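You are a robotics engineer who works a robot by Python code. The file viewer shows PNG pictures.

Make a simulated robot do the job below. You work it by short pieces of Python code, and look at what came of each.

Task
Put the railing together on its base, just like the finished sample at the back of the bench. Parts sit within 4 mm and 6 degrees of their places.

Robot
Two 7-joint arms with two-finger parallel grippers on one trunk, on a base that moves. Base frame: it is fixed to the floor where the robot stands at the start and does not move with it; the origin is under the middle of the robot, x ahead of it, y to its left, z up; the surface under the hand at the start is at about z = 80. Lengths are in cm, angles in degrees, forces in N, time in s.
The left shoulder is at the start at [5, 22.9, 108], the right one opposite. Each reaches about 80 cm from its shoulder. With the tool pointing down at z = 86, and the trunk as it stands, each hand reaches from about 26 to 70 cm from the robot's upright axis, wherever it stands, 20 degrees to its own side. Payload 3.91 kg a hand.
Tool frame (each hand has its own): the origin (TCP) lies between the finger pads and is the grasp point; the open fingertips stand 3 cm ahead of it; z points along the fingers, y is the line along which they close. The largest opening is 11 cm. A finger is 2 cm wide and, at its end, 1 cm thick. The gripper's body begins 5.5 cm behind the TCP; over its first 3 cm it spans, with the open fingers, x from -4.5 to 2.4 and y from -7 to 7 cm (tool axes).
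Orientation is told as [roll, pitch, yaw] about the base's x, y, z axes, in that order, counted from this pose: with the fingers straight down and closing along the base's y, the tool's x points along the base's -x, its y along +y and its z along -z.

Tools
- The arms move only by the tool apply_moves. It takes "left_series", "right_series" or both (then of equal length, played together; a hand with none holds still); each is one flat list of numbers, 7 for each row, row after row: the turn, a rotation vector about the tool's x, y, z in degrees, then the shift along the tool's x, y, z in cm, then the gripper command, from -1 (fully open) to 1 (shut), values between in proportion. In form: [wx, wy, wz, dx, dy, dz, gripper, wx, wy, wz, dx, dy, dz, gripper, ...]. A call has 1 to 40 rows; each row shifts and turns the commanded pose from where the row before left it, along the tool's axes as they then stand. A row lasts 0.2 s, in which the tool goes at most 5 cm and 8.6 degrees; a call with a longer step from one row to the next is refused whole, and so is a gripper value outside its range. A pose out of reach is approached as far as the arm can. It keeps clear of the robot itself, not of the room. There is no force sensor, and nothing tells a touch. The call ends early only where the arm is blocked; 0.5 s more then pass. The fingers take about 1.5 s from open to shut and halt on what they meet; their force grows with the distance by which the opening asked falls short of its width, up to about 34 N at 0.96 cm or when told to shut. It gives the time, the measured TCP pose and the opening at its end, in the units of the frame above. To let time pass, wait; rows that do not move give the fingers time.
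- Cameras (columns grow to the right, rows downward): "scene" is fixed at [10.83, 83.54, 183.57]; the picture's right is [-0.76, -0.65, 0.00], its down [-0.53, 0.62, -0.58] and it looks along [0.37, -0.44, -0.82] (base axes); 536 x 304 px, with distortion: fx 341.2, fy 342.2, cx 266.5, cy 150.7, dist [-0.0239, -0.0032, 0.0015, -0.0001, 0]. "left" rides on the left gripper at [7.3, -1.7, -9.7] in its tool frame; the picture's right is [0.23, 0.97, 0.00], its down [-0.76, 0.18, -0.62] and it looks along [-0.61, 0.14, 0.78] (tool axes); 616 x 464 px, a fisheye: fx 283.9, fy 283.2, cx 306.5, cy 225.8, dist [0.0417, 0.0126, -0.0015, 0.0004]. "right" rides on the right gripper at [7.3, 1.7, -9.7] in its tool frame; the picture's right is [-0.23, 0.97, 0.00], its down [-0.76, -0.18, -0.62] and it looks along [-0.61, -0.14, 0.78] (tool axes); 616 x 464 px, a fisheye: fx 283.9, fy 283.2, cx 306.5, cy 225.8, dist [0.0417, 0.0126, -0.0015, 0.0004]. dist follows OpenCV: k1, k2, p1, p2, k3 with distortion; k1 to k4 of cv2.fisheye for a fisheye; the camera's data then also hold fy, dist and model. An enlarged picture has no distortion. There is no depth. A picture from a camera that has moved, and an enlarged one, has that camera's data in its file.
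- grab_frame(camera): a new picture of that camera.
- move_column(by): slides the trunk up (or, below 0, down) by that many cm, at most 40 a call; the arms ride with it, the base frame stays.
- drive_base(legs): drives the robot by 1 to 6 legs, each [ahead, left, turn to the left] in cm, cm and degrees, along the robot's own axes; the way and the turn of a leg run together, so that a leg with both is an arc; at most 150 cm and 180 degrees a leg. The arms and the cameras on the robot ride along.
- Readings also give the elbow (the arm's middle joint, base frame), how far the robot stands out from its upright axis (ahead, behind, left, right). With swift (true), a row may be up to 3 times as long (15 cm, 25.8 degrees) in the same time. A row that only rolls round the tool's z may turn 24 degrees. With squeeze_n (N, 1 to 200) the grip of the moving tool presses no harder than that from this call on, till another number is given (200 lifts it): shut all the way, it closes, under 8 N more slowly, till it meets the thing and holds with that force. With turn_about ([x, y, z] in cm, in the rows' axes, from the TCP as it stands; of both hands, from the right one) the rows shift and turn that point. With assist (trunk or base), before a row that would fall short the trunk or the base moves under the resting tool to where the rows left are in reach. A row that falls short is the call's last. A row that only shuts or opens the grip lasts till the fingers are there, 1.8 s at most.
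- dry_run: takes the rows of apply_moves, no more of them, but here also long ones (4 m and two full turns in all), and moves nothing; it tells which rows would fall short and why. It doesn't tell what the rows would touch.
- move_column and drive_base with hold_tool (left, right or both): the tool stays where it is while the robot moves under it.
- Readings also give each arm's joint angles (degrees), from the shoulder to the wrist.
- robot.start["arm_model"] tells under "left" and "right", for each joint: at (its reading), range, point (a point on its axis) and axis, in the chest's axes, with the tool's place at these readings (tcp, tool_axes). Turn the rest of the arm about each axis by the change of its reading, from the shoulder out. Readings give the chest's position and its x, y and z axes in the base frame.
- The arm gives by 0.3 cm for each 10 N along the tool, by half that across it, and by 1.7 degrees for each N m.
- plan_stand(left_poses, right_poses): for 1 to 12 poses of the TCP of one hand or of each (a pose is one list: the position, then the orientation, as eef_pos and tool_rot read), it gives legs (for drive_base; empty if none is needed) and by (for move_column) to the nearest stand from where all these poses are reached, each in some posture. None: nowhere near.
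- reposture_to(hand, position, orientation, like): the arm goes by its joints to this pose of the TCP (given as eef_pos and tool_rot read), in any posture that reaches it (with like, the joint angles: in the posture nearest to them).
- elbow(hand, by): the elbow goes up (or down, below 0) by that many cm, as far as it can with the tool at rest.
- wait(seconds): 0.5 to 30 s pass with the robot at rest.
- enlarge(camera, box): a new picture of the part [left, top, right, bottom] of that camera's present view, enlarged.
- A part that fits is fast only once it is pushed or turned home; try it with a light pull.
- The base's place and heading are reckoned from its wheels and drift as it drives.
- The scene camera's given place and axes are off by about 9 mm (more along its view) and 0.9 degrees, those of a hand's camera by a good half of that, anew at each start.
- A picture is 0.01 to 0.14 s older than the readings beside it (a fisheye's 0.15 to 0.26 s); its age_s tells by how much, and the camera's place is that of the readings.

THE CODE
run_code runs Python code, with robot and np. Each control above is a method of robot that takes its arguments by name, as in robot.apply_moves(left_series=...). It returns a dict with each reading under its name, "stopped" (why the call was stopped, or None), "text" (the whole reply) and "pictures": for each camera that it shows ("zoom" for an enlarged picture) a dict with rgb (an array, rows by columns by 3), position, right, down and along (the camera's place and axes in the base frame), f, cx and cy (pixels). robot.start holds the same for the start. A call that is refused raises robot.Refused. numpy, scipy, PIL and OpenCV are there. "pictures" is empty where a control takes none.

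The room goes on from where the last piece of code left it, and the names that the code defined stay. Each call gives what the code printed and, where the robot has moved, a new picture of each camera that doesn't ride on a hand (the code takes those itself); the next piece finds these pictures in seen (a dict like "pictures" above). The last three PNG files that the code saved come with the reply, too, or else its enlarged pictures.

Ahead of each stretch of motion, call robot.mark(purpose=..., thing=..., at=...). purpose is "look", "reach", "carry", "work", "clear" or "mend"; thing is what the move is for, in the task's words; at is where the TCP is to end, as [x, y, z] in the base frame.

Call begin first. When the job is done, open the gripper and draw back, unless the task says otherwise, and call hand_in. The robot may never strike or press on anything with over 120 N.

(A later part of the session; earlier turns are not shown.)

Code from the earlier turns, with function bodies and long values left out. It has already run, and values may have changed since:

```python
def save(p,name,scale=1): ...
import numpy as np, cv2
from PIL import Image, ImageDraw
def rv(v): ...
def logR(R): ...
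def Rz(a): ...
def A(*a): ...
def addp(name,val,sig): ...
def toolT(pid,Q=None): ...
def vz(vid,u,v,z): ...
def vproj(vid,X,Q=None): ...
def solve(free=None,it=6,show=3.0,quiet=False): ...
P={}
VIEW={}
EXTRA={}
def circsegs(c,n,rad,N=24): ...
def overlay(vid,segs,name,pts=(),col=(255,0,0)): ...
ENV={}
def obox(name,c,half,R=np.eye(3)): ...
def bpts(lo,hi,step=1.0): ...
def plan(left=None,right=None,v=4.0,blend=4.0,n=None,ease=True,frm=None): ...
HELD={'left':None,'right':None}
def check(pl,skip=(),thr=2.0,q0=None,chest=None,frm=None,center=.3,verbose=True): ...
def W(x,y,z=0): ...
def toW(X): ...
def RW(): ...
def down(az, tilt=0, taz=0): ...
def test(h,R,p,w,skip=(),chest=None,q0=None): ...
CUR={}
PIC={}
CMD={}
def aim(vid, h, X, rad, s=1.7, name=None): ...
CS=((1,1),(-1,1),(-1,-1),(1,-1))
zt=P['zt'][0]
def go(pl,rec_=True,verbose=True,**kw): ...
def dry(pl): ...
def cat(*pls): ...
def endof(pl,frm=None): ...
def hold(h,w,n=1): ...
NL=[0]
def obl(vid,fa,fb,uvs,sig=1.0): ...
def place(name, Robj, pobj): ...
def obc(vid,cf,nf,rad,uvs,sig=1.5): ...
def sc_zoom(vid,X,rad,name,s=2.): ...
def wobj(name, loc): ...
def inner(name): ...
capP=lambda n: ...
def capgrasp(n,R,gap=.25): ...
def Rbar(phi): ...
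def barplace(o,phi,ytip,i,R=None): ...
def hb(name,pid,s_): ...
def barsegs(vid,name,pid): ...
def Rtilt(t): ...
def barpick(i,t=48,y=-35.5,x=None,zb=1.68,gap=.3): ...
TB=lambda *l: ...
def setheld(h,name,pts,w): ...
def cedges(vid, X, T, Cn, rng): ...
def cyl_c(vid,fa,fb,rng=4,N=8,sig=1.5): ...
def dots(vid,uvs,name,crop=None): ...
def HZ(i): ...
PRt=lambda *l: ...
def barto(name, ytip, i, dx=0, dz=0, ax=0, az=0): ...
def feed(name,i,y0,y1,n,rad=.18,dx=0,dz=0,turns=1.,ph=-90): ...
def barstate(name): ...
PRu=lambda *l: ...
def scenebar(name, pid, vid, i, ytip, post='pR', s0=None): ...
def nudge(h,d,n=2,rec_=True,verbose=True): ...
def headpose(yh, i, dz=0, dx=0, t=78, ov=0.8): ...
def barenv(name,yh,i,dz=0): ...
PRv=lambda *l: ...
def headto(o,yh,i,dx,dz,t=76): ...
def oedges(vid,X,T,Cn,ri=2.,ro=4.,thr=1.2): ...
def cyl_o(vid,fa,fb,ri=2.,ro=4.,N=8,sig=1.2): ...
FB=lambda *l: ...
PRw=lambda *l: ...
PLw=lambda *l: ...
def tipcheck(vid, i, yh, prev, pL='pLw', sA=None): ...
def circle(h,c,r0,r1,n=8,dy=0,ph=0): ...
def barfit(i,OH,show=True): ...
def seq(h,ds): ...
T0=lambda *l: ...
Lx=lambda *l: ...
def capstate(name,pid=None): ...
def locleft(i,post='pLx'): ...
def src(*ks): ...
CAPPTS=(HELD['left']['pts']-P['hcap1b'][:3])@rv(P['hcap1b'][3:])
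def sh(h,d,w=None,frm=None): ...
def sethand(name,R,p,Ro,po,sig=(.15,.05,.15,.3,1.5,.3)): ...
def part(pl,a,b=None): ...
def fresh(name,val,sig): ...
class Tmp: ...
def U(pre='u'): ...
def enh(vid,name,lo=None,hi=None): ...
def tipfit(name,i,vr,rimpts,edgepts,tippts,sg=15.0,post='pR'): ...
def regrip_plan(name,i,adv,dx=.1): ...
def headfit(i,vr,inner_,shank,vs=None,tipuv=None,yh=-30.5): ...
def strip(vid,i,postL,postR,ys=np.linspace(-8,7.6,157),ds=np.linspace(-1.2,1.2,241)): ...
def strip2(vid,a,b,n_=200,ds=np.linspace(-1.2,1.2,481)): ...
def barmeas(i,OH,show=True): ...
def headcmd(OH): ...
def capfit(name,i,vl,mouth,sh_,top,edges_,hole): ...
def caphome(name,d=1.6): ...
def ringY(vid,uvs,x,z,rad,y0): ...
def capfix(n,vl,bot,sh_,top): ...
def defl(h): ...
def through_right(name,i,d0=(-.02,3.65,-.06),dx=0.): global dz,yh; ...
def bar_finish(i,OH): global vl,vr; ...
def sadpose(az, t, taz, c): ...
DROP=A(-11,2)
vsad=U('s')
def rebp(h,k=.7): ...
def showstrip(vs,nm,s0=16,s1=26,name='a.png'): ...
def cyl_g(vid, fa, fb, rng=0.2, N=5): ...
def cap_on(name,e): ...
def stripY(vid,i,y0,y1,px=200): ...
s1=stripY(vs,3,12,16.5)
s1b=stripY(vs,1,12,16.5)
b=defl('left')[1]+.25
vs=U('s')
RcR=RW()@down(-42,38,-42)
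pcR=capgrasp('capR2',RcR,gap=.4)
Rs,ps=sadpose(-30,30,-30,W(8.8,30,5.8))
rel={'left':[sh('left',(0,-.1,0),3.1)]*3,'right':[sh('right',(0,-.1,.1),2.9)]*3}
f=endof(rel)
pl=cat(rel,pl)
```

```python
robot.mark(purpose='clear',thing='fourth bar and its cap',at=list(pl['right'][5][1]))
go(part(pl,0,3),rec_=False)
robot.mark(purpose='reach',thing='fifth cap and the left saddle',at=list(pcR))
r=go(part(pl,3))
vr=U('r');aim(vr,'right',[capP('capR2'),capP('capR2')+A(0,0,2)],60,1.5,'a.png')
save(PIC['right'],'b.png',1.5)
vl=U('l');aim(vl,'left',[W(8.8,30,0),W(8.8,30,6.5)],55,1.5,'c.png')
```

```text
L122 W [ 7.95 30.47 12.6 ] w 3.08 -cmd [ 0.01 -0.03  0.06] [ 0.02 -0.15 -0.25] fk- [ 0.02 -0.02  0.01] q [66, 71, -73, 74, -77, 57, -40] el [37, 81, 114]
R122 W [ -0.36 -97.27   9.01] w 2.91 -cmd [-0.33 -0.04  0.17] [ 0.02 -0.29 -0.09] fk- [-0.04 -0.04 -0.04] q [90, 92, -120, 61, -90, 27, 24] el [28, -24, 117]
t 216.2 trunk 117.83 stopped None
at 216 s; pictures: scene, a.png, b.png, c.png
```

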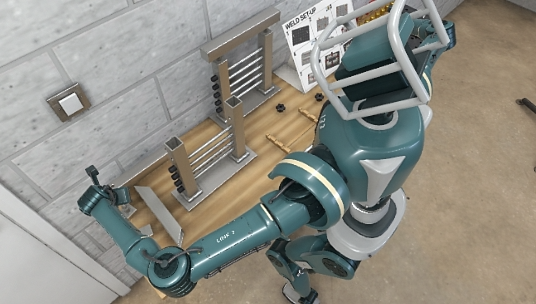

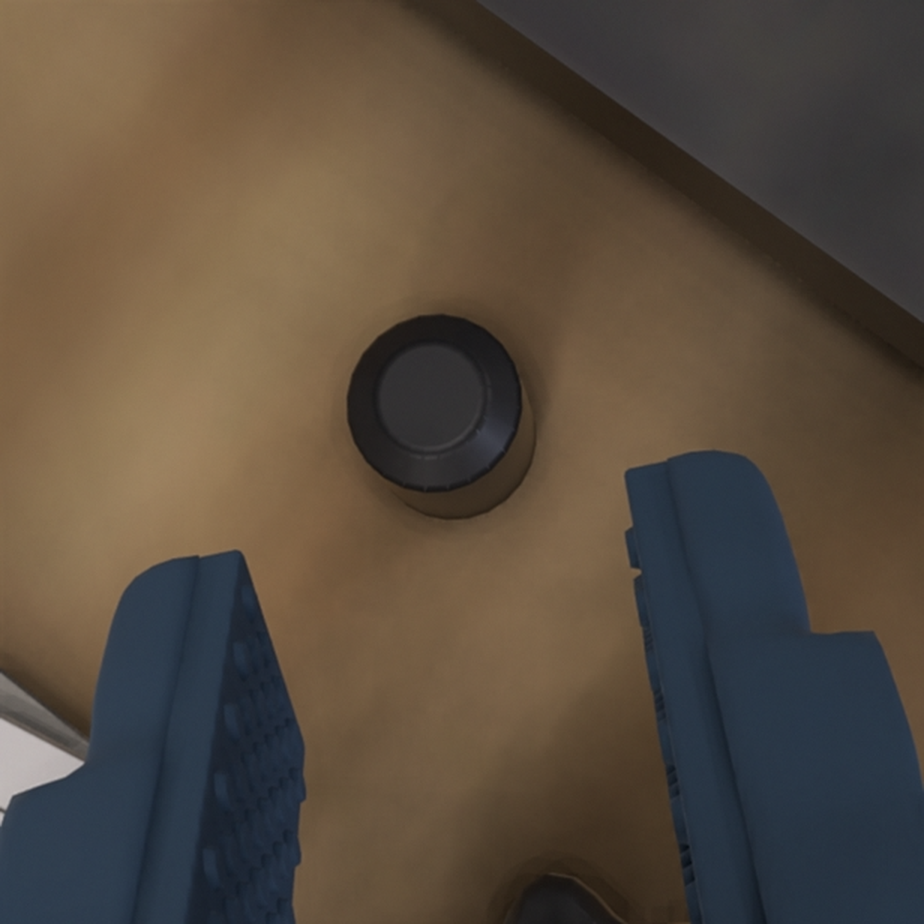

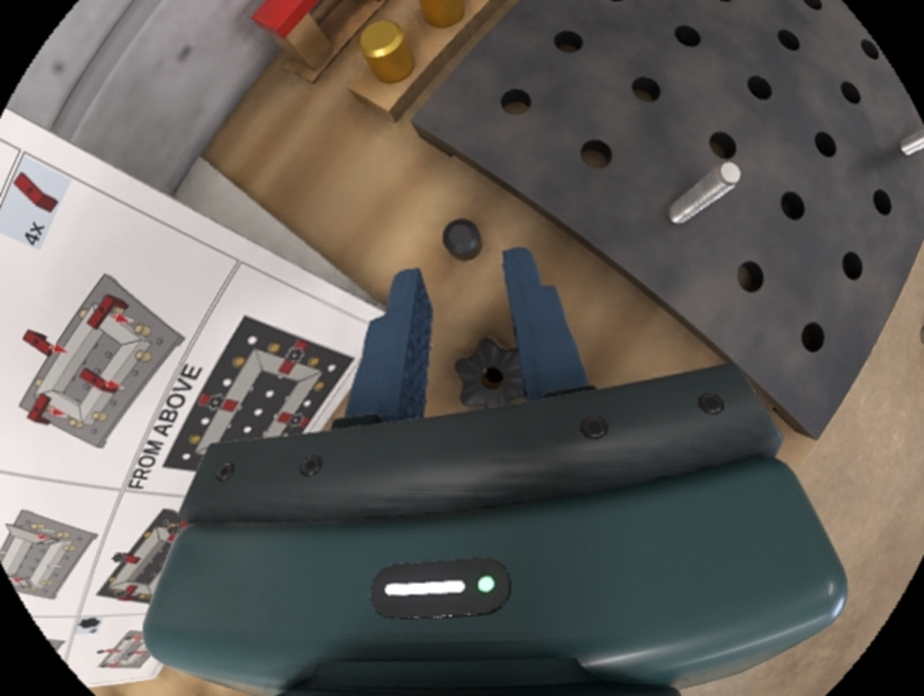

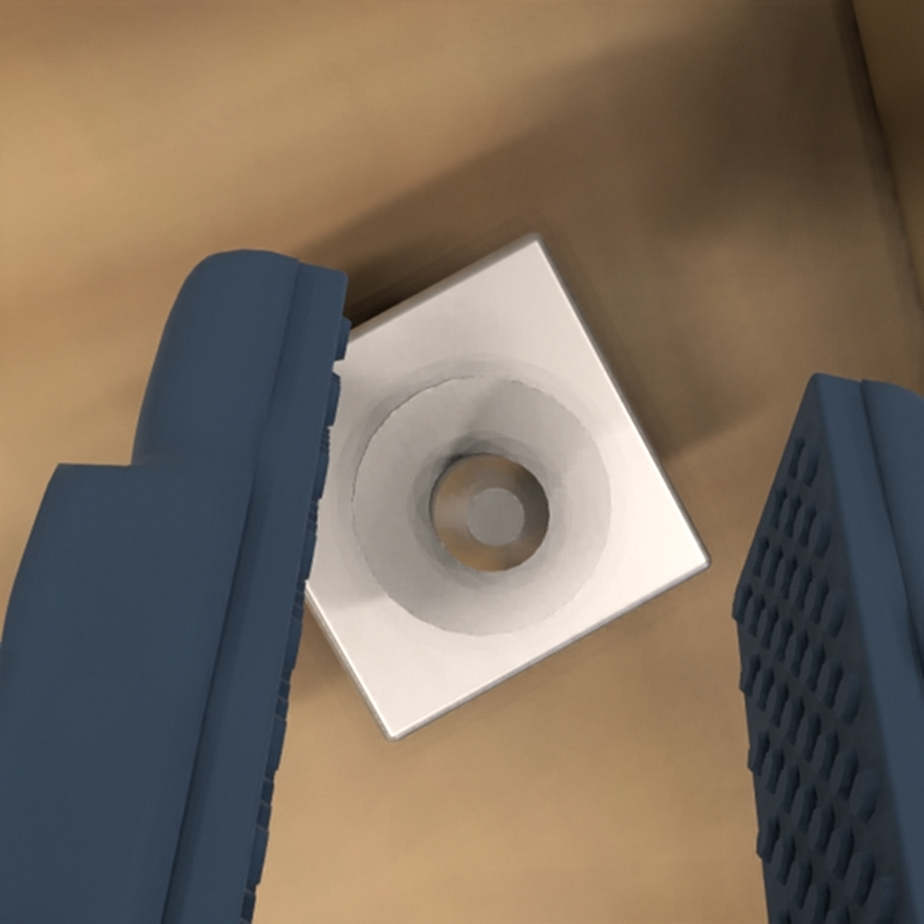

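```python
capfix('capR2',vr,[(400,497),(425,514),(460,519),(500,503),(527,470),(536,435)],[(347,405),(360,358),(395,324),(440,315),(485,330),(513,362),(522,402),(510,445),(478,478),(435,492),(390,481),(358,447)],[(375,398),(392,358),(430,342),(470,358),(487,397),(470,437),(432,453),(392,437)])
pid=CUR['right']
for nm_,(u,v),z in (('plate a',(415,125),2.6),('plate b',(815,440),2.6),('knob3',(492,377),2.2),('sign',(385,310),0),('stud',(729,174),8),('studfoot',(680,215),2.6)):
    print(nm_,np.round(toW(vz(pid,u/1.5,v/1.5,zt+z)),2))
fresh('sL',[8.8,30,0,0,0,10],(1,1,.001,.001,.001,10))
fresh('dsad',[2.,2.3,1.3,5.1,.58,6.6,.27,.8],(.05,.3,.3,.5,.1,.5,.1,.3))  # plate half, plate top, disc r, disc top, pin r, pin top, tip r, stem r
def sadpts(f):
    D=lambda Q:Q['dsad']
    return dict(corner=lambda sx,sy:f(lambda Q:(sx*D(Q)[0],sy*D(Q)[0],D(Q)[1]-.05)),ax=lambda k,dz=0:f(lambda Q:(0,0,D(Q)[k]+dz)),up=f(lambda Q:(0,0,12)))
S=sadpts(lambda l:wobj('sL',l));cs=[S['corner'](*s) for s in CS];print(CS)
for v_ in (vl,vsad): print(np.round(vproj(v_,np.array([c(P) for c in cs]))))
```

```text
capR2 moved [ 0.58 -0.54] [   3.44 -100.22    0.  ]
plate a [   8.88 -103.55    2.6 ]
plate b [ -17.91 -103.59    2.6 ]
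knob3 [ -2.02 -95.7    2.2 ]
sign [  4.82 -94.69   0.  ]
stud [  -4.46 -107.69    8.  ]
studfoot [  -4.55 -107.59    2.6 ]
((1, 1), (-1, 1), (-1, -1), (1, -1))
[[197. 391.]
 [387. 721.]
 [710. 539.]
 [532. 205.]]
[[335. 230.]
 [438. 309.]
 [553. 196.]
 [449. 119.]]
at 216 s; pictures: none, as the robot has not moved
```

```python
def circ(c,r,n=8): return [(c[0]+r*np.cos(a),c[1]+r*np.sin(a)) for a in np.linspace(0,2*np.pi,n,endpoint=False)]
def obp(vid,f,uv,sig=2.): NL[0]+=1;EXTRA['P%d_%s'%(NL[0],vid)]=lambda Q:(vproj(vid,f(Q)[None],Q)[0]-A(*uv))/sig
DS=lambda k:(lambda Q:Q['dsad'][k])
with Tmp():
    obl(vl,cs[0],cs[3],[(352,328),(440,282),(530,236)],1.5);obl(vl,cs[3],cs[2],[(543,242),(625,400),(709,558)],1.5);obl(vl,cs[2],cs[1],[(704,570),(550,654),(398,741)],1.5);obl(vl,cs[1],cs[0],[(305,592),(345,664),(385,736)],1.5)
    obc(vl,S['ax'](3),S['up'],DS(2),[(352,505),(372,435),(420,392),(480,376),(545,392),(592,437),(610,500),(595,565),(545,618),(485,635),(420,620),(372,570)],1.5)
    obc(vl,S['ax'](5,-.45),S['up'],DS(4),[(430,510),(448,469),(490,453),(533,470),(550,512),(533,555),(492,572),(448,555)],1.5)
    obc(vl,S['ax'](5),S['up'],DS(6),circ((496,517),29),1.5)
    obp(vsad,cs[0],(336,235),3);obp(vsad,cs[1],(437,313),3);obp(vsad,cs[3],(447,126),3)
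    obc(vsad,S['ax'](3),S['up'],DS(2),[(361,178),(375,148),(415,129),(445,140),(457,170),(445,198),(410,214),(378,205)],1.)
    obp(vsad,S['ax'](5),(390,146),2);obc(vsad,S['ax'](3),S['up'],DS(4),[(402,186),(385,177),(420,178),(427,163)],1.5)
    obc(vsad,S['ax'](1),S['up'],DS(7),[(415,228),(435,238),(460,229),(468,208)],1.5)
    solve(free=['sL','dsad','pose_'+CUR['left']],quiet=True)
print(np.round(P['sL'],2),np.round(P['dsad'],2),np.round(P['pose_'+CUR['left']],2))
def sadsegs(S,plug=None):
    c=[S['corner'](*s)(P) for s in CS];n=S['up'](P)-S['ax'](1)(P);d=P['dsad']
    return [(c[k],c[(k+1)%4]) for k in range(4)]+circsegs(S['ax'](3)(P),n,d[2])+circsegs(S['ax'](3)(P),n,d[4])+circsegs(S['ax'](5)(P),n,d[6])+circsegs(S['ax'](1)(P),n,d[7])
Sg=lambda *l:wobj('sL',l)(P)
overlay(vl,sadsegs(S),'a.png');overlay(vsad,sadsegs(S)+[(Sg(-1.6,1.6,0),Sg(-1.6,-1.6,0)),(Sg(-1.6,1.6,0),Sg(1.6,1.6,0))],'b.png')
```

```text
[ 8.57 30.1   0.   -0.   -0.    9.81] [1.98 2.5  1.2  5.2  0.53 6.67 0.25 0.68] [ 0.01  0.04 -0.    0.01  0.    0.  ]
at 216 s; pictures: a.png, b.png
```

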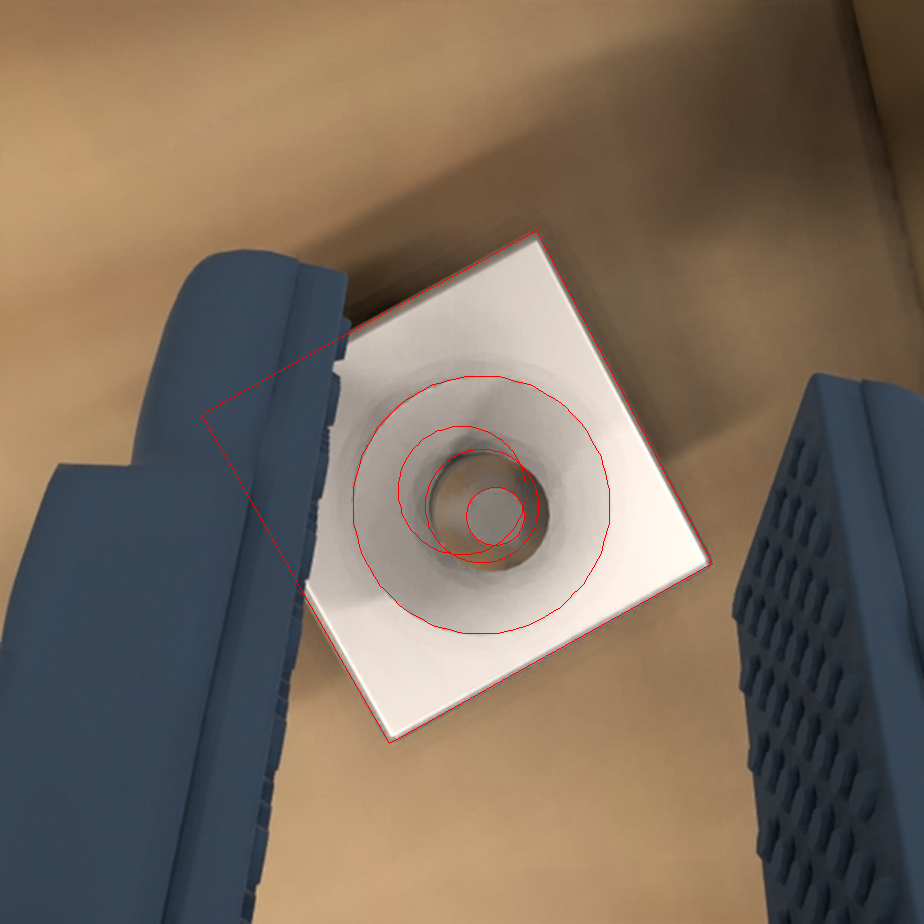

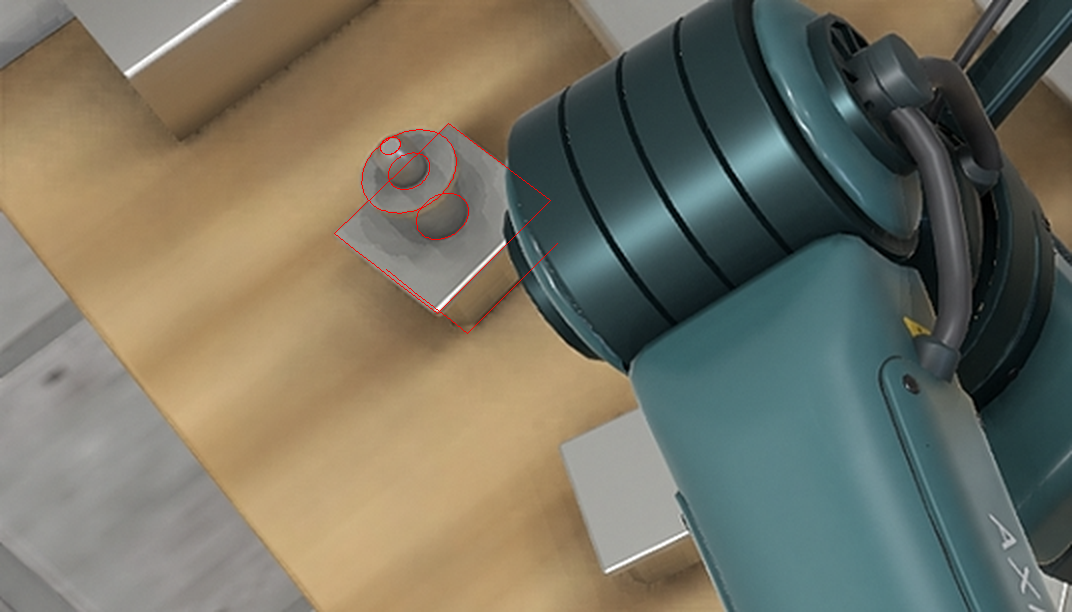

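```python
obox('plate',W(-4.5,-119.7,1.3),(13.4,16.15,1.3),RW());obox('knob3',W(-2.0,-95.7,1.1),(1.75,1.75,1.1),RW());obox('capR2',capP('capR2')+A(0,0,1),(1,1,1),RW())
obox('sadL',W(8.57,30.1,1.25),(2,2,1.25),RW()@Rz(9.8));obox('sadLp',W(8.57,30.1,3.85),(1.2,1.2,1.35),RW())
def sadgrasp(x,y,az,t,gap=.15):
    R=RW()@down(az,t,az);return R,W(x,y,P['dsad'][3]+gap+.95*np.sin(np.radians(t)))-R[:,2]*3
Rs,ps=sadgrasp(*P['sL'][:2],-50,10)
pcR=capgrasp('capR2',RcR,gap=.4)
print(defl('right'))
rebp('right',.4)
pl=plan(left=[(Rs,ps+A(0,0,2.2),3.),(Rs,ps,3.)],right=[(RcR,pcR+RW()@A(-.6,.5,2.6),2.8),(RcR,pcR,2.8)],n=6,blend=2);check(pl,thr=2.5);dry(pl)
R_,p_=sadgrasp(0,11,-60,10);test('left',R_,p_+A(0,0,30),1.1)
```

```text
[-0.329 -0.061  0.183]
rows 6 ikerr {'left': 0.0, 'right': 0.0} self 33.8 ('upper', 'upper', 0)
  near: ['r capR2-finger 0.0@4', 'l sadLp-finger 0.3@5', 'r table-finger 0.4@5', 'r plate-finger 1.0@5', 'r sign-finger 1.2@5', 'r knob3-finger 2.1@5']
  left q end [71.0, 58.0, -79.0, 59.0, -87.0, 75.0, -56.0] margin [98.0, 77.0, 68.0, 57.0, 76.0, 39.0, 116.0] elbow [44.0, 78.0, 112.0]
  right q end [60.0, 77.0, -105.0, 39.0, -57.0, 21.0, 0.0] margin [84.0, 57.0, 29.0, 37.0, 76.0, 89.0, 149.0] elbow [34.0, -23.0, 113.0]
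dry: every row is in reach
left marg 12 [116.0, 60.0, -88.0, 98.0, -69.0, 103.0, -22.0] [42.0, 78.0, 125.0] [(6.0, ('postL', 'finger')), (14.2, ('postL', 'body')), (15.0, ('capD', 'finger')), (15.3, ('barD', 'finger'))]
at 216 s; pictures: scene
```

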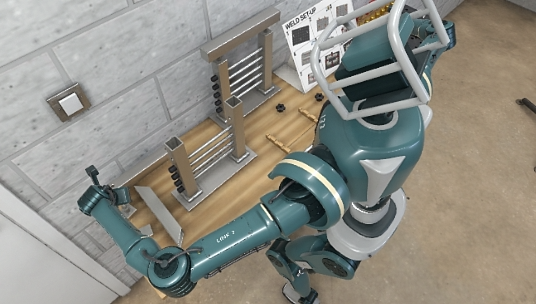

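```python
pl=plan(left=[(Rs,ps+A(0,0,2.2),3.),(Rs,ps,3.)],right=[(RcR,pcR+RW()@A(-.6,.5,2.6),3.1),(RcR,pcR,3.1)],n=6,blend=2)
r=go(pl)
vr=U('r');aim(vr,'right',[capP('capR2'),capP('capR2')+A(0,0,2)],60,1.,'a.png')
vl=U('l');aim(vl,'left',[W(8.6,30.1,0),W(8.6,30.1,6.5)],55,1.5);overlay(vl,sadsegs(S),'c.png')
```

```text
L123 W [ 8.15 30.45  8.56] w 3.08 -cmd [-0.09 -0.04  0.09] [-0.07 -0.11  0.02] fk- [ 0.02  0.04 -0.03] q [71, 58, -78, 59, -88, 75, -56] el [44, 78, 112]
R123 W [  1.98 -99.06   3.45] w 3.12 -cmd [-0.1  -0.06  0.1 ] [ 0.12 -0.29  0.04] fk- [-0.03 -0.08 -0.  ] q [68, 77, -118, 39, -47, 19, -5] el [35, -23, 113]
t 217.8 trunk 117.88 stopped None
at 218 s; pictures: scene, a.png, c.png
```

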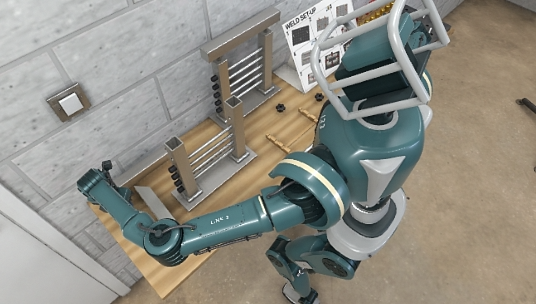

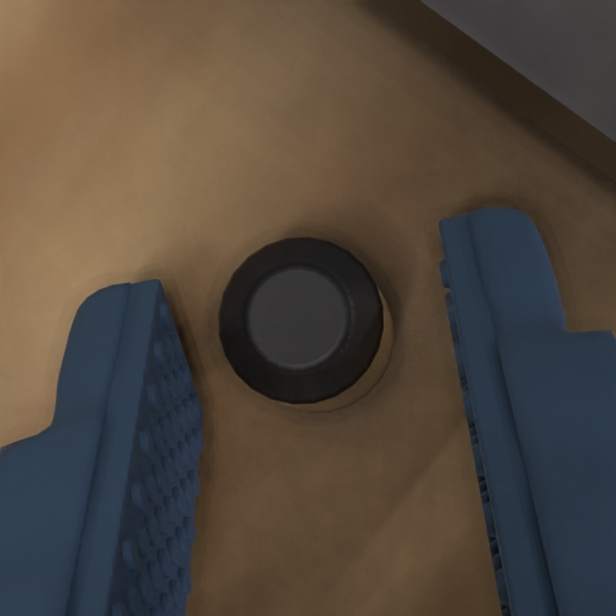

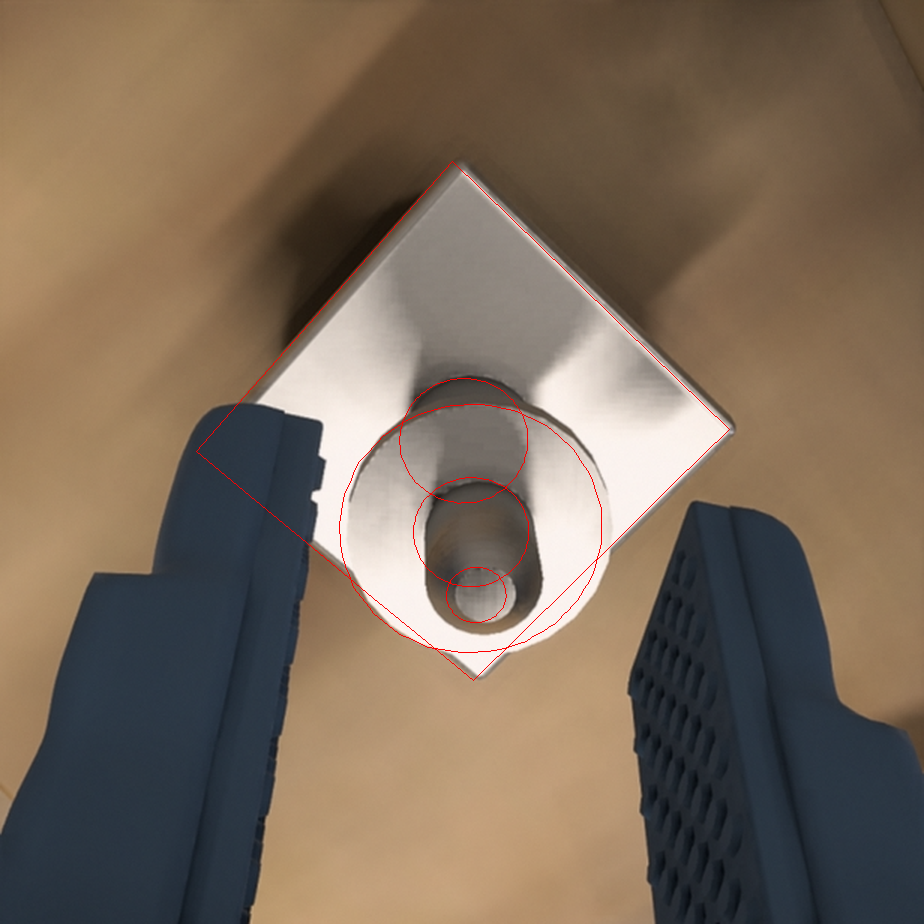

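```python
xl=sh('left',(0,0,-.1),2.7);xr=sh('right',(0,0,0),2.8)
r=go({'left':[xl,(xl[0],xl[1],0.)],'right':[xr,(xr[0],xr[1],0.)]})
Rr,pr_=toolT(CUR['right']);sethand('hcapR',Rr,pr_,RW()@down(-42),capP('capR2'));P['hcapR'][1]=0;print(np.round(P['hcapR'],2))
Rl,pl_=toolT(CUR['left']);sethand('hsL',Rl,pl_,RW()@Rz(P['sL'][5]),W(*P['sL'][:2],0),(.15,.1,.15,.7,.7,2.));print(np.round(P['hsL'],2))
vl=U('l');aim(vl,'left',[W(8.6,30.1,0),W(8.6,30.1,6.5)],55,1.5,'c.png')
```

```text
L124 W [ 8.16 30.42  8.37] w 0.91 -cmd [-0.09 -0.07 -0.  ] [-0.09 -0.13  0.03] fk- [0.04 0.03 0.01] q [71, 58, -78, 59, -88, 75, -56] el [44, 78, 112]
R124 W [  1.94 -99.11   3.44] w 1.8 -cmd [-0.14 -0.1   0.09] [ 0.08 -0.28  0.04] fk- [-0.02 -0.09 -0.03] q [68, 77, -118, 39, -47, 19, -5] el [35, -23, 113]
t 218.7 trunk 117.83 stopped None
[ -0.66   0.     3.85  -0.26 -38.13  -0.04]
[  -0.96   -0.1     8.33 -151.26   86.95  -13.47]
at 219 s; pictures: scene, c.png
```

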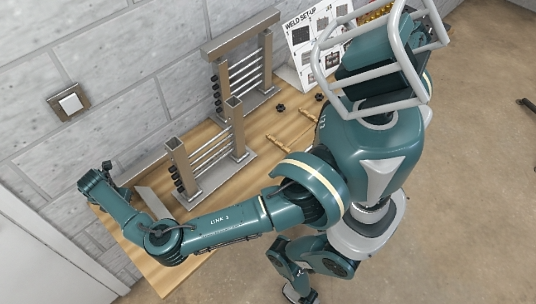

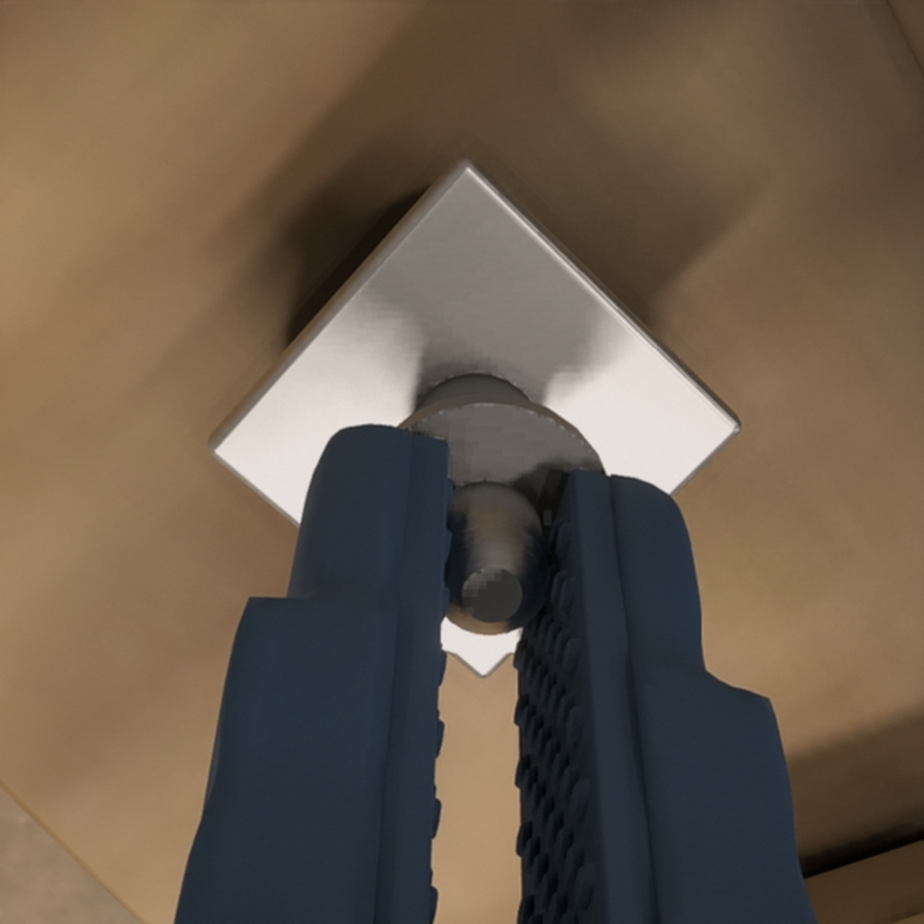

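```python
HB={}
def hq_set(name,h,Ro,po,org,sig):
    # held object: frame (Ro,po) now; turns about its point org
    R,p=toolT(CUR[h]);HB[name]=dict(h=h,R0=R.T@Ro,org=A(*org));fresh(name,[*(R.T@(po+Ro@A(*org)-p)),0,0,0],sig)
def hq_T(name,Q=None):
    e=(Q or P)[name];Ro=HB[name]['R0']@rv(e[3:]);return Ro,e[:3]-Ro@HB[name]['org']
def hq(name,pid,loc):
    def f(Q):
        R,p=toolT(pid,Q);Ro,o=hq_T(name,Q);return p+R@(o+Ro@A(*(loc(Q) if callable(loc) else loc)))
    return f
def hq_place(name,Robj,pobj):
    Ro,o=hq_T(name);R=Robj@Ro.T;return R,pobj-R@o
def hq_held(name,pts,w): Ro,o=hq_T(name);HELD[HB[name]['h']]=dict(w=w,pts=pts@Ro.T+o)
def hq_state(name,loc=(0,0,0),ref=np.eye(3)):
    pid=CUR[HB[name]['h']];R,p=toolT(pid);Ro,o=hq_T(name);x=toW(hq(name,pid,loc)(P));a=logR(RW().T@R@Ro@ref.T);print(name,'at',np.round(x,2),'rot',np.round(a,2));return x,a
hq_set('qL','left',RW()@Rz(P['sL'][5]),W(*P['sL'][:2],0),(0,0,5.7),(.15,.1,.12,.5,.5,2))
S=sadpts(lambda l:hq('qL',CUR['left'],l));cs=[S['corner'](*s) for s in CS];print(np.round(vproj(vl,np.array([c(P) for c in cs]))))
with Tmp():
    obl(vl,cs[0],cs[3],[(212,440),(340,299),(462,163)],2);obl(vl,cs[3],cs[2],[(473,162),(605,290),(738,420)],2);obl(vl,cs[2],cs[1],[(738,435),(680,492),(490,673)],2);obl(vl,cs[1],cs[0],[(212,453),(295,523),(477,674)],2)
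    obc(vl,S['ax'](3),S['up'],DS(2),[(410,428),(445,408),(485,403),(530,410),(570,430),(600,465)],2);obc(vl,S['ax'](5),S['up'],DS(6),circ((492,595),29),2)
    solve(free=['qL'],quiet=True)
print(np.round(P['qL'],2));hq_state('qL');overlay(vl,sadsegs(S),'c.png')
SADPTS=np.vstack([bpts(A(-1.6,-1.6,0),A(1.6,1.6,2.1),1.1),bpts(A(-2,-2,2.15),A(2,2,2.5),1.)])
hq_held('qL',SADPTS,.95);setheld('right','hcapR',CAPPTS,1.8)
for k in('sadL','sadLp','capR2'): ENV.pop(k,None)
ZP=29.43
Rl,pl_=hq_place('qL',RW(),W(0,11,ZP+.7))
Rd,pd=place('hcapR',RW()@down(80),W(*DROP,0.0))
pl=plan(left=[sh('left',(0,0,8)),(Rl,pl_+RW()@A(3,11,0),0),(Rl,pl_+RW()@A(.5,5,2),0),(Rl,pl_+A(0,0,1.8),0),(Rl,pl_,0)],
        right=[sh('right',(-1,1,6)),(RcR,W(-3,-90,16),0),(RW()@down(20,20,20),W(-3,-70,15),0),(RW()@down(80,30,80),W(-4,-40,9.5),0),(Rd,W(-11,-18,8),0),(Rd,pd+A(0,0,3.5),0),(Rd,pd+A(0,0,.6),0)],blend=3)
print(len(pl['right']));check(pl,thr=3);dry(pl)
```

```text
[[193. 453.]
 [472. 684.]
 [730. 431.]
 [452. 160.]]
[ 0.1   0.02  2.74 -0.08  0.03 -0.25]
qL at [ 8.51 29.96 -0.02] rot [-0.08  0.02  9.57]
35
rows 35 ikerr {'left': 0.0, 'right': 0.0} self 15.2 ('held', 'cam', 33)
  near: ['l table-held 0.5@0', 'r table-held 0.7@34', 'l postL-held 0.8@34', 'r table-finger 1.1@34', 'r plate-finger 1.7@0', 'r sign-finger 1.9@0', 'r plate-held 2.1@0', 'r knob3-finger 2.5@0', 'r postR-body 2.9@30']
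  left q end [121.0, 60.0, -95.0, 98.0, -67.0, 100.0, -22.0] margin [48.0, 81.0, 52.0, 46.0, 76.0, 8.0, 116.0] elbow [41.0, 78.0, 127.0]
  right q end [53.0, 4.0, -91.0, 99.0, -141.0, 56.0, 24.0] margin [82.0, 27.0, 28.0, 13.0, 23.0, 54.0, 132.0] elbow [52.0, 7.0, 99.0]
dry: every row is in reach
at 219 s; pictures: scene, c.png
```

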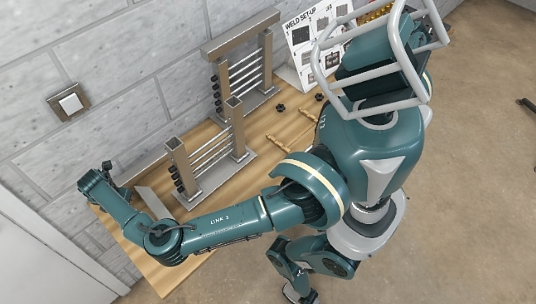

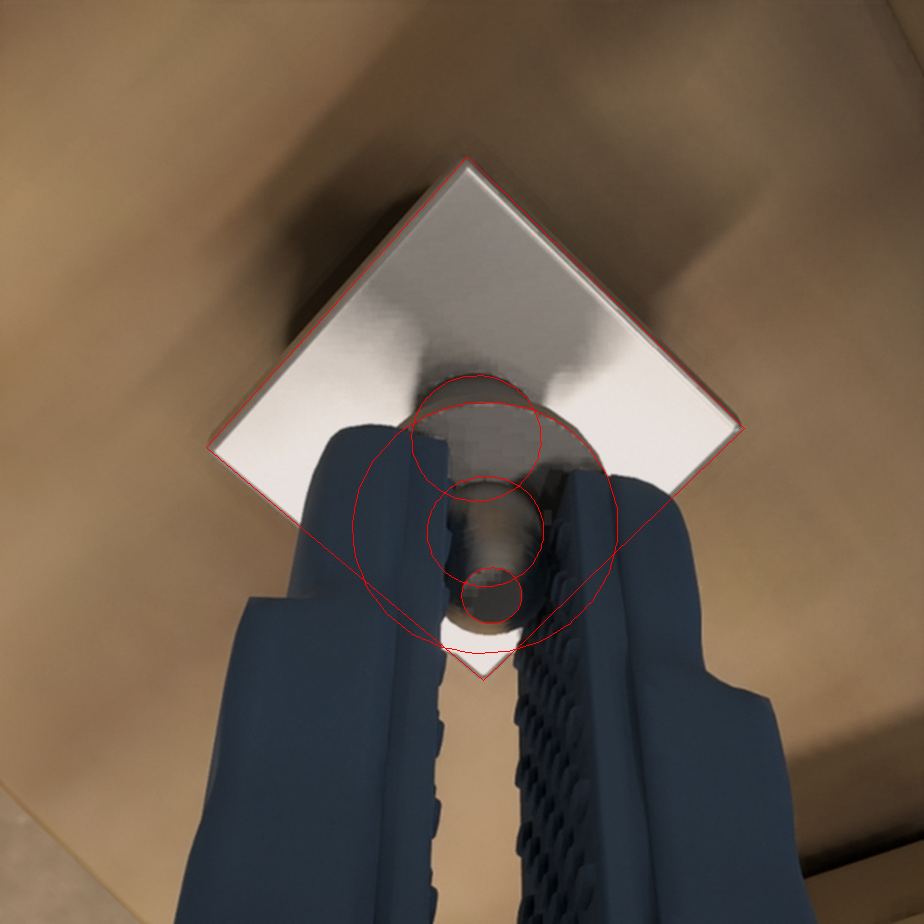

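```python
robot.mark(purpose='carry',thing='left saddle to its post, fifth cap to the left hand',at=list(pl_))
r=go(pl)
hq_state('qL');capstate('hcapR',CUR['right'])
vl=U('l');aim(vl,'left',[W(0,11,ZP),W(0,11,ZP+6)],60,1.5,'a.png')
vs=U('s');sc_zoom(vs,[W(0,11,ZP),W(0,11,ZP+5)],14,'b.png')
save(PIC['right'],'c.png',1.)
```

```text
L125 W [-0.45 11.49 38.52] w 0.9 -cmd [-0.18 -0.    0.  ] [ 0.16 -0.04  0.21] fk- [-0.02 -0.01  0.02] q [107, 60, -76, 99, -73, 107, -19] el [43, 78, 123]
R125 W [-11.19   0.19   4.26] w 1.8 -cmd [0.12 0.01 0.22] [-0.11 -0.49 -0.07] fk- [ 0.01  0.02 -0.04] q [62, 3, -100, 98, -139, 50, 32] el [54, 7, 103]
t 226.2 trunk 117.96 stopped None
qL at [-0.17 11.01 30.13] rot [ 0.16 -0.02  0.21]
cap mouth [-10.849   2.019   0.816] axis [  0.5  -0.1 -57.3]
at 226 s; pictures: scene, a.png, b.png, c.png
```

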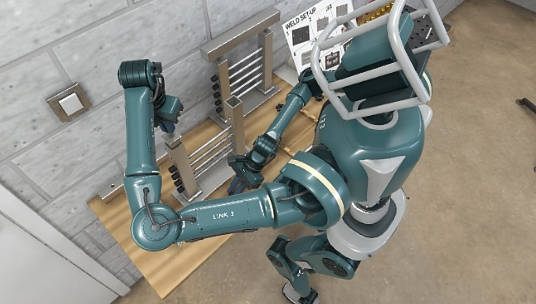

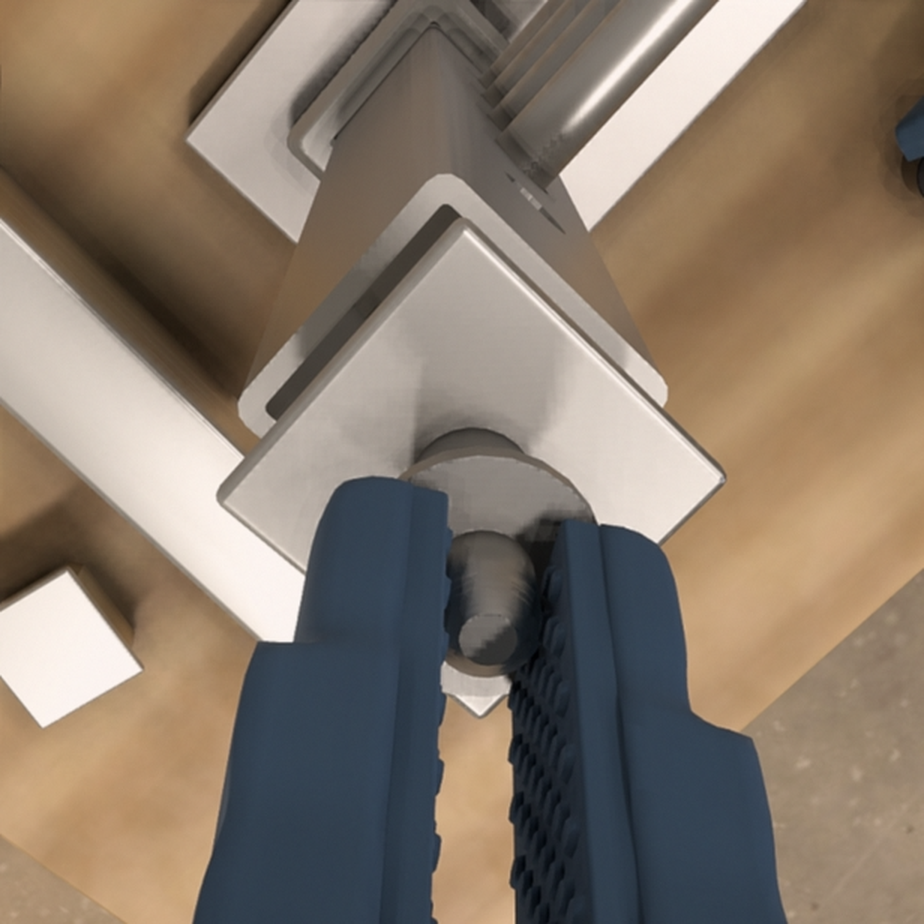

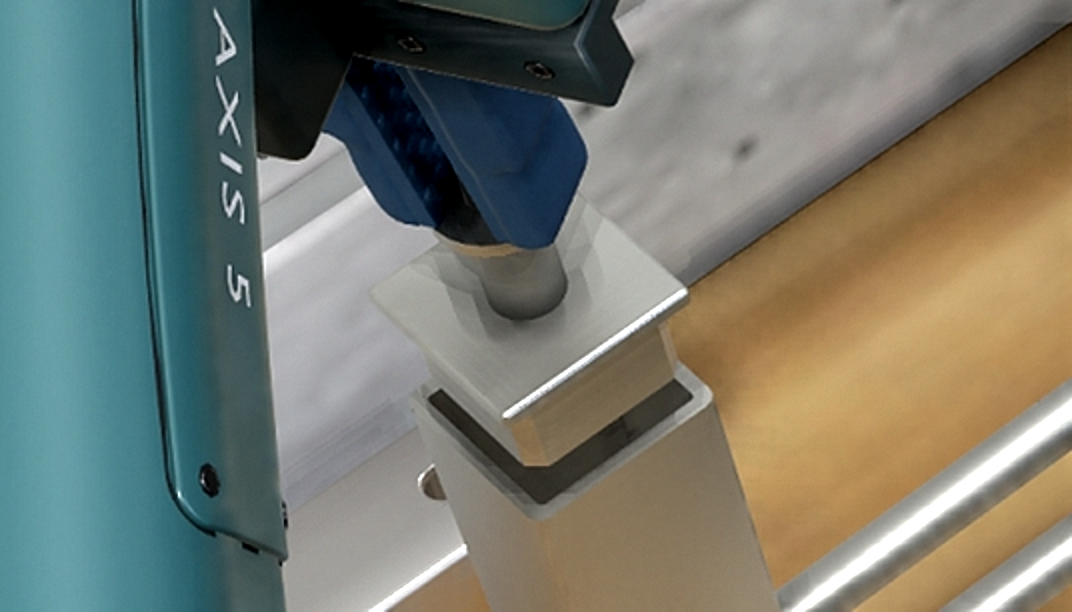

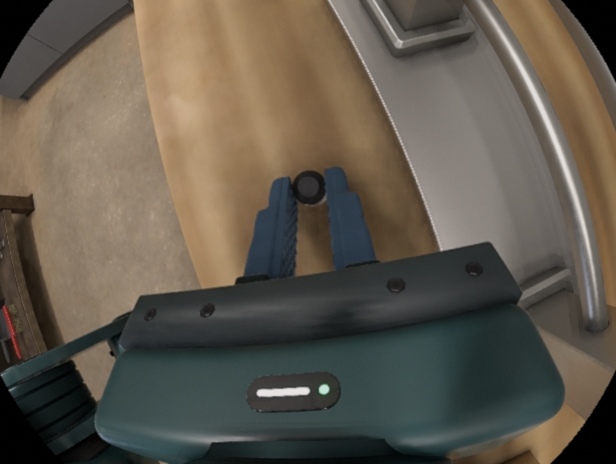

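```python
def sadfit(name,post,views):
    # views: {vid:dict(out={(k,k2):pts},inn=...,plate=...,ic={k:uv},pc={k:uv})}, corners numbered as CS
    h=HB[name]['h'];pid=CUR[h];pn=U('p');S=sadpts(lambda l:hq(name,pid,l));cs=[S['corner'](*s) for s in CS]
    with Tmp():
        addp(pn,P[post].copy(),A(.15,.15,.03,.1,.1,1.));oc=[wobj(pn,(2*a,2*b,28)) for a,b in CS];ic=inner(pn)
        for v_,d in views.items():
            sg=2. if VIEW[v_]['cam']!='scene' else 1.
            for key,c in(('out',oc),('inn',ic),('plate',cs)):
                for (k,k2),pts in d.get(key,{}).items(): obl(v_,c[k],c[k2],pts,sg)
            for k,uv in d.get('ic',{}).items(): obp(v_,ic[k],uv,2.5)
            for k,uv in d.get('pc',{}).items(): obp(v_,cs[k],uv,3.5)
        solve(free=[name,pn,'pose_'+pid],quiet=True)
    x,a=hq_state(name);t_=toW(wobj(pn,(0,0,28))(P));print('post top',np.round(t_,2),np.round(P[pn][3:],2),'plug-post',np.round(x-t_,2),'yaw diff %.1f'%(a[2]-P[pn][5]),'inhand',np.round(P[name],2),'pose',np.round(P['pose_'+pid][:3],2))
    for v_,nm in zip(views,('a.png','b.png')):
        o=[c(P) for c in oc];i_=[c(P) for c in ic];pb_=[hq(name,pid,(1.45*a,1.45*b,0))(P) for a,b in CS]
        overlay(v_,sadsegs(S)[:4]+[(q[k],q[(k+1)%4]) for q in(o,i_,pb_) for k in range(4)],nm)
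    return x-t_,a[2]-P[pn][5],pn
e,dy,pnL=sadfit('qL','pL',{vl:dict(out={(0,3):[(240,398),(330,295),(434,177)],(3,2):[(455,177),(560,283),(665,387)]},inn={(0,3):[(268,403),(355,305),(442,206)]},ic={3:(445,203)},
   plate={(0,3):[(220,491),(340,354),(459,222)],(3,2):[(470,221),(596,344),(723,471)],(2,1):[(722,485),(667,543),(488,713)],(1,0):[(220,503),(300,568),(474,713)]}),
   vs:dict(out={(0,1):[(415,408),(470,462),(528,517)],(1,2):[(548,517),(630,461),(711,403)]},ic={0:(426,398),1:(541,505),2:(694,396)},pc={0:(369,294),1:(508,421),2:(691,294)})})
```

```text
qL at [-0.2  10.99 30.12] rot [0.15 0.14 0.33]
post top [-0.   11.05 29.4 ] [-0.04  0.    0.13] plug-post [-0.19 -0.06  0.72] yaw diff 0.2 inhand [ 0.13  0.01  2.74 -0.08  0.19 -0.13] pose [-0.03  0.   -0.02]
at 226 s; pictures: a.png, b.png
```

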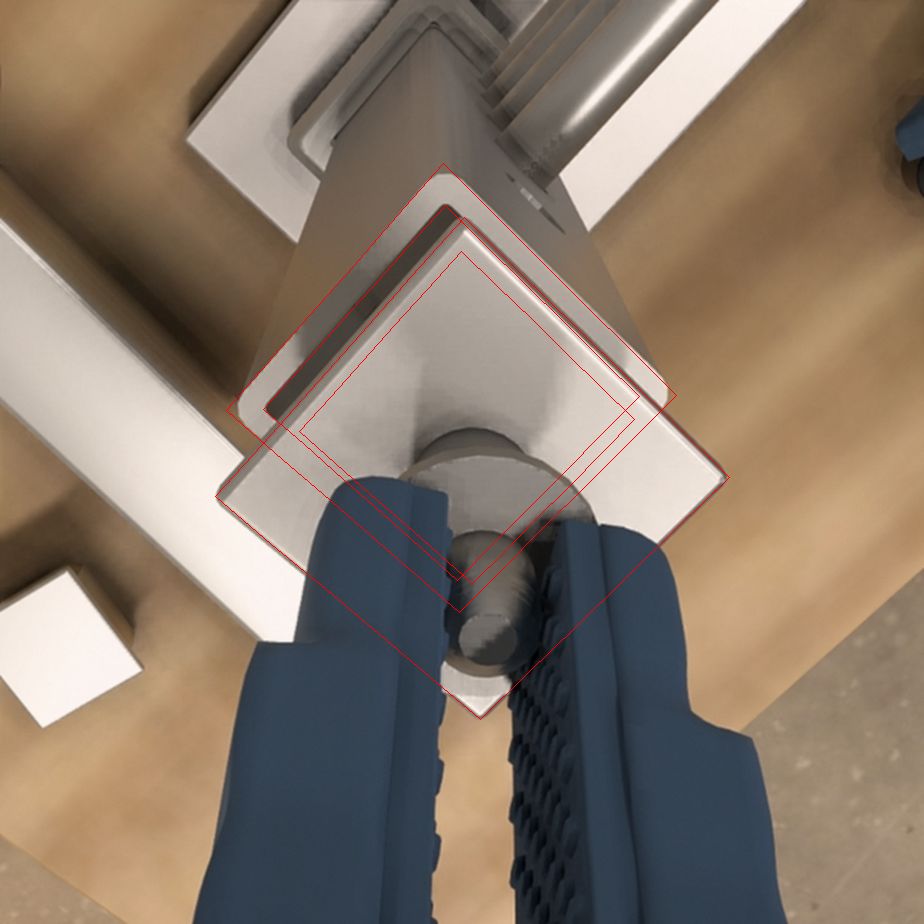

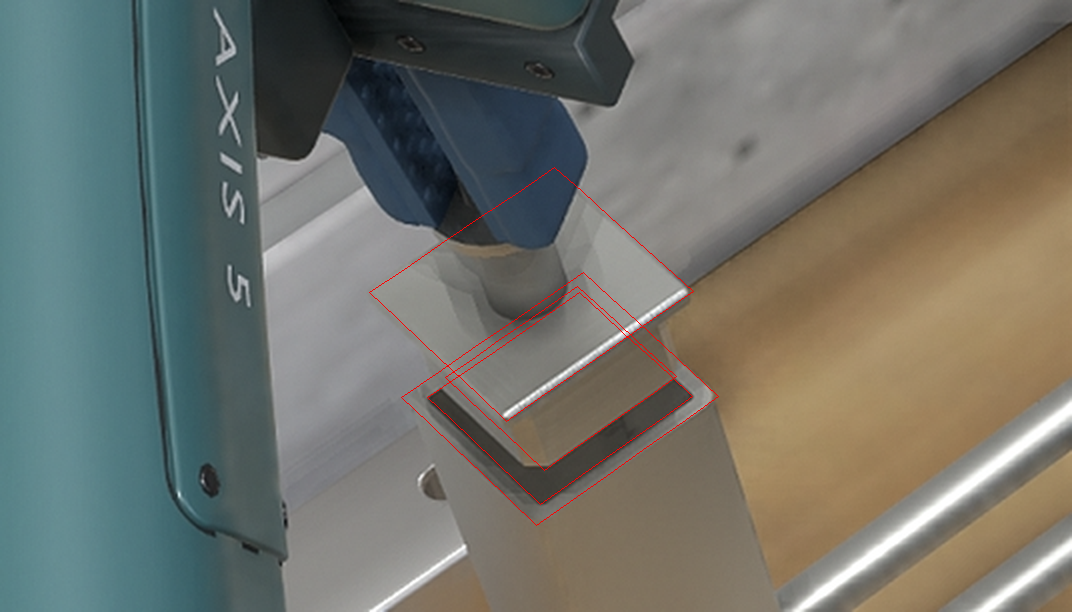

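```python
robot.mark(purpose='work',thing='left saddle into its post',at=list(CMD['left'][1]+RW()@A(.19,.06,-2.9)))
pl={**seq('left',[(.2,.06,-.2),(.2,.06,-.75),(.2,.06,-1.35)]),**seq('right',[(0,0,-.35),(0,0,-.65),(0,0,-.8)])}
r=go(pl);hq_state('qL');m=capstate('hcapR',CUR['right'])
vs=U('s');sc_zoom(vs,[W(0,11,ZP),W(0,11,ZP+5)],14,'b.png')
```

```text
L126 W [-0.22 11.61 37.2 ] w 0.9 -cmd [-0.14  0.06  0.03] [0.07 0.13 0.2 ] fk- [-0.   -0.05  0.  ] q [106, 61, -78, 100, -73, 105, -20] el [42, 78, 123]
R126 W [-11.02   0.15   3.49] w 1.8 -cmd [ 0.28 -0.04  0.25] [-0.01 -0.5  -0.1 ] fk- [ 0.01 -0.   -0.01] q [62, 3, -101, 98, -139, 49, 33] el [54, 7, 103]
t 227.3 trunk 118.04 stopped None
qL at [ 0.05 11.1  28.82] rot [0.05 0.3  0.32]
cap mouth [-10.682   1.982   0.053] axis [  0.5   0.  -57.3]
at 227 s; pictures: scene, b.png
```

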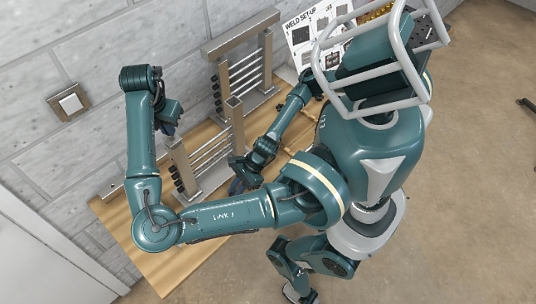

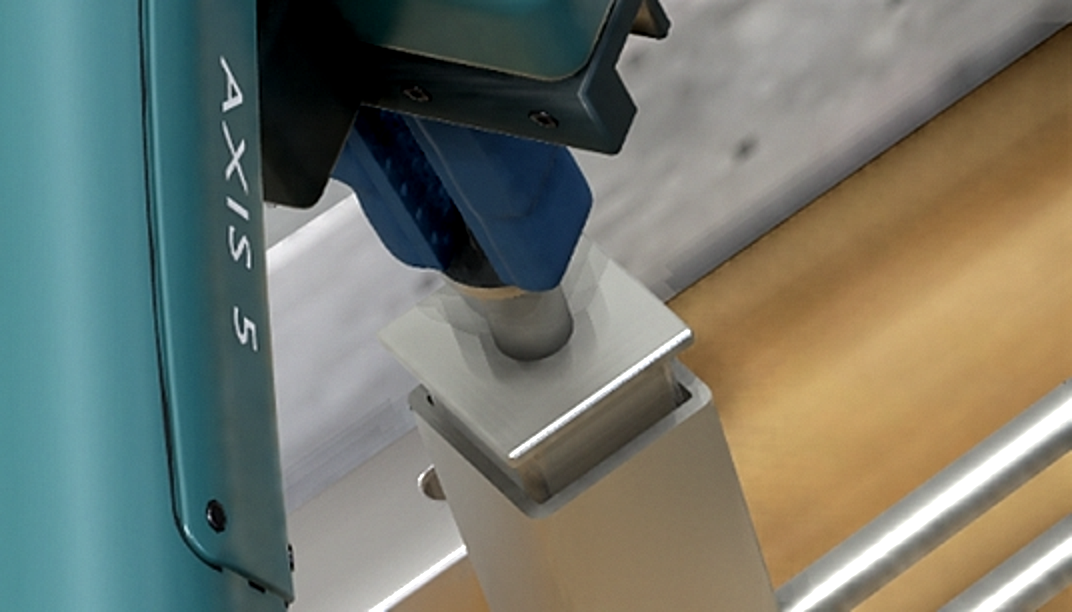

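```python
fresh('capD2',W(m[0],m[1])[:2],(.3,.3))
pl={**seq('left',[(0,0,-.8),(0,0,-1.5),(0,0,-1.9),(0,0,-2.25)]),**hold('right',3.3,4)}
r=go(pl);hq_state('qL');HELD['right']=None
vs=U('s');sc_zoom(vs,[W(0,11,ZP),W(0,11,ZP+3)],14,'b.png')
vr=U('r');aim(vr,'right',[capP('capD2')+A(0,0,1)],45,1.,'a.png')
```

```text
L127 W [-0.24 11.59 35.59] w 0.91 -cmd [-0.16  0.04  0.68] [-0.12 -0.32  0.15] fk- [ 0.05 -0.    0.  ] q [104, 62, -78, 102, -74, 103, -20] el [42, 79, 122]
R127 W [-10.98   0.16   3.41] w 3.27 -cmd [ 0.32 -0.03  0.17] [ 0.05 -0.56 -0.06] fk- [-0.01 -0.02 -0.01] q [62, 3, -101, 97, -139, 49, 32] el [54, 7, 103]
t 229.2 trunk 118.11 stopped None
qL at [ 0.1  11.06 27.22] rot [-0.11 -0.17  0.27]
at 229 s; pictures: scene, b.png, a.png
```

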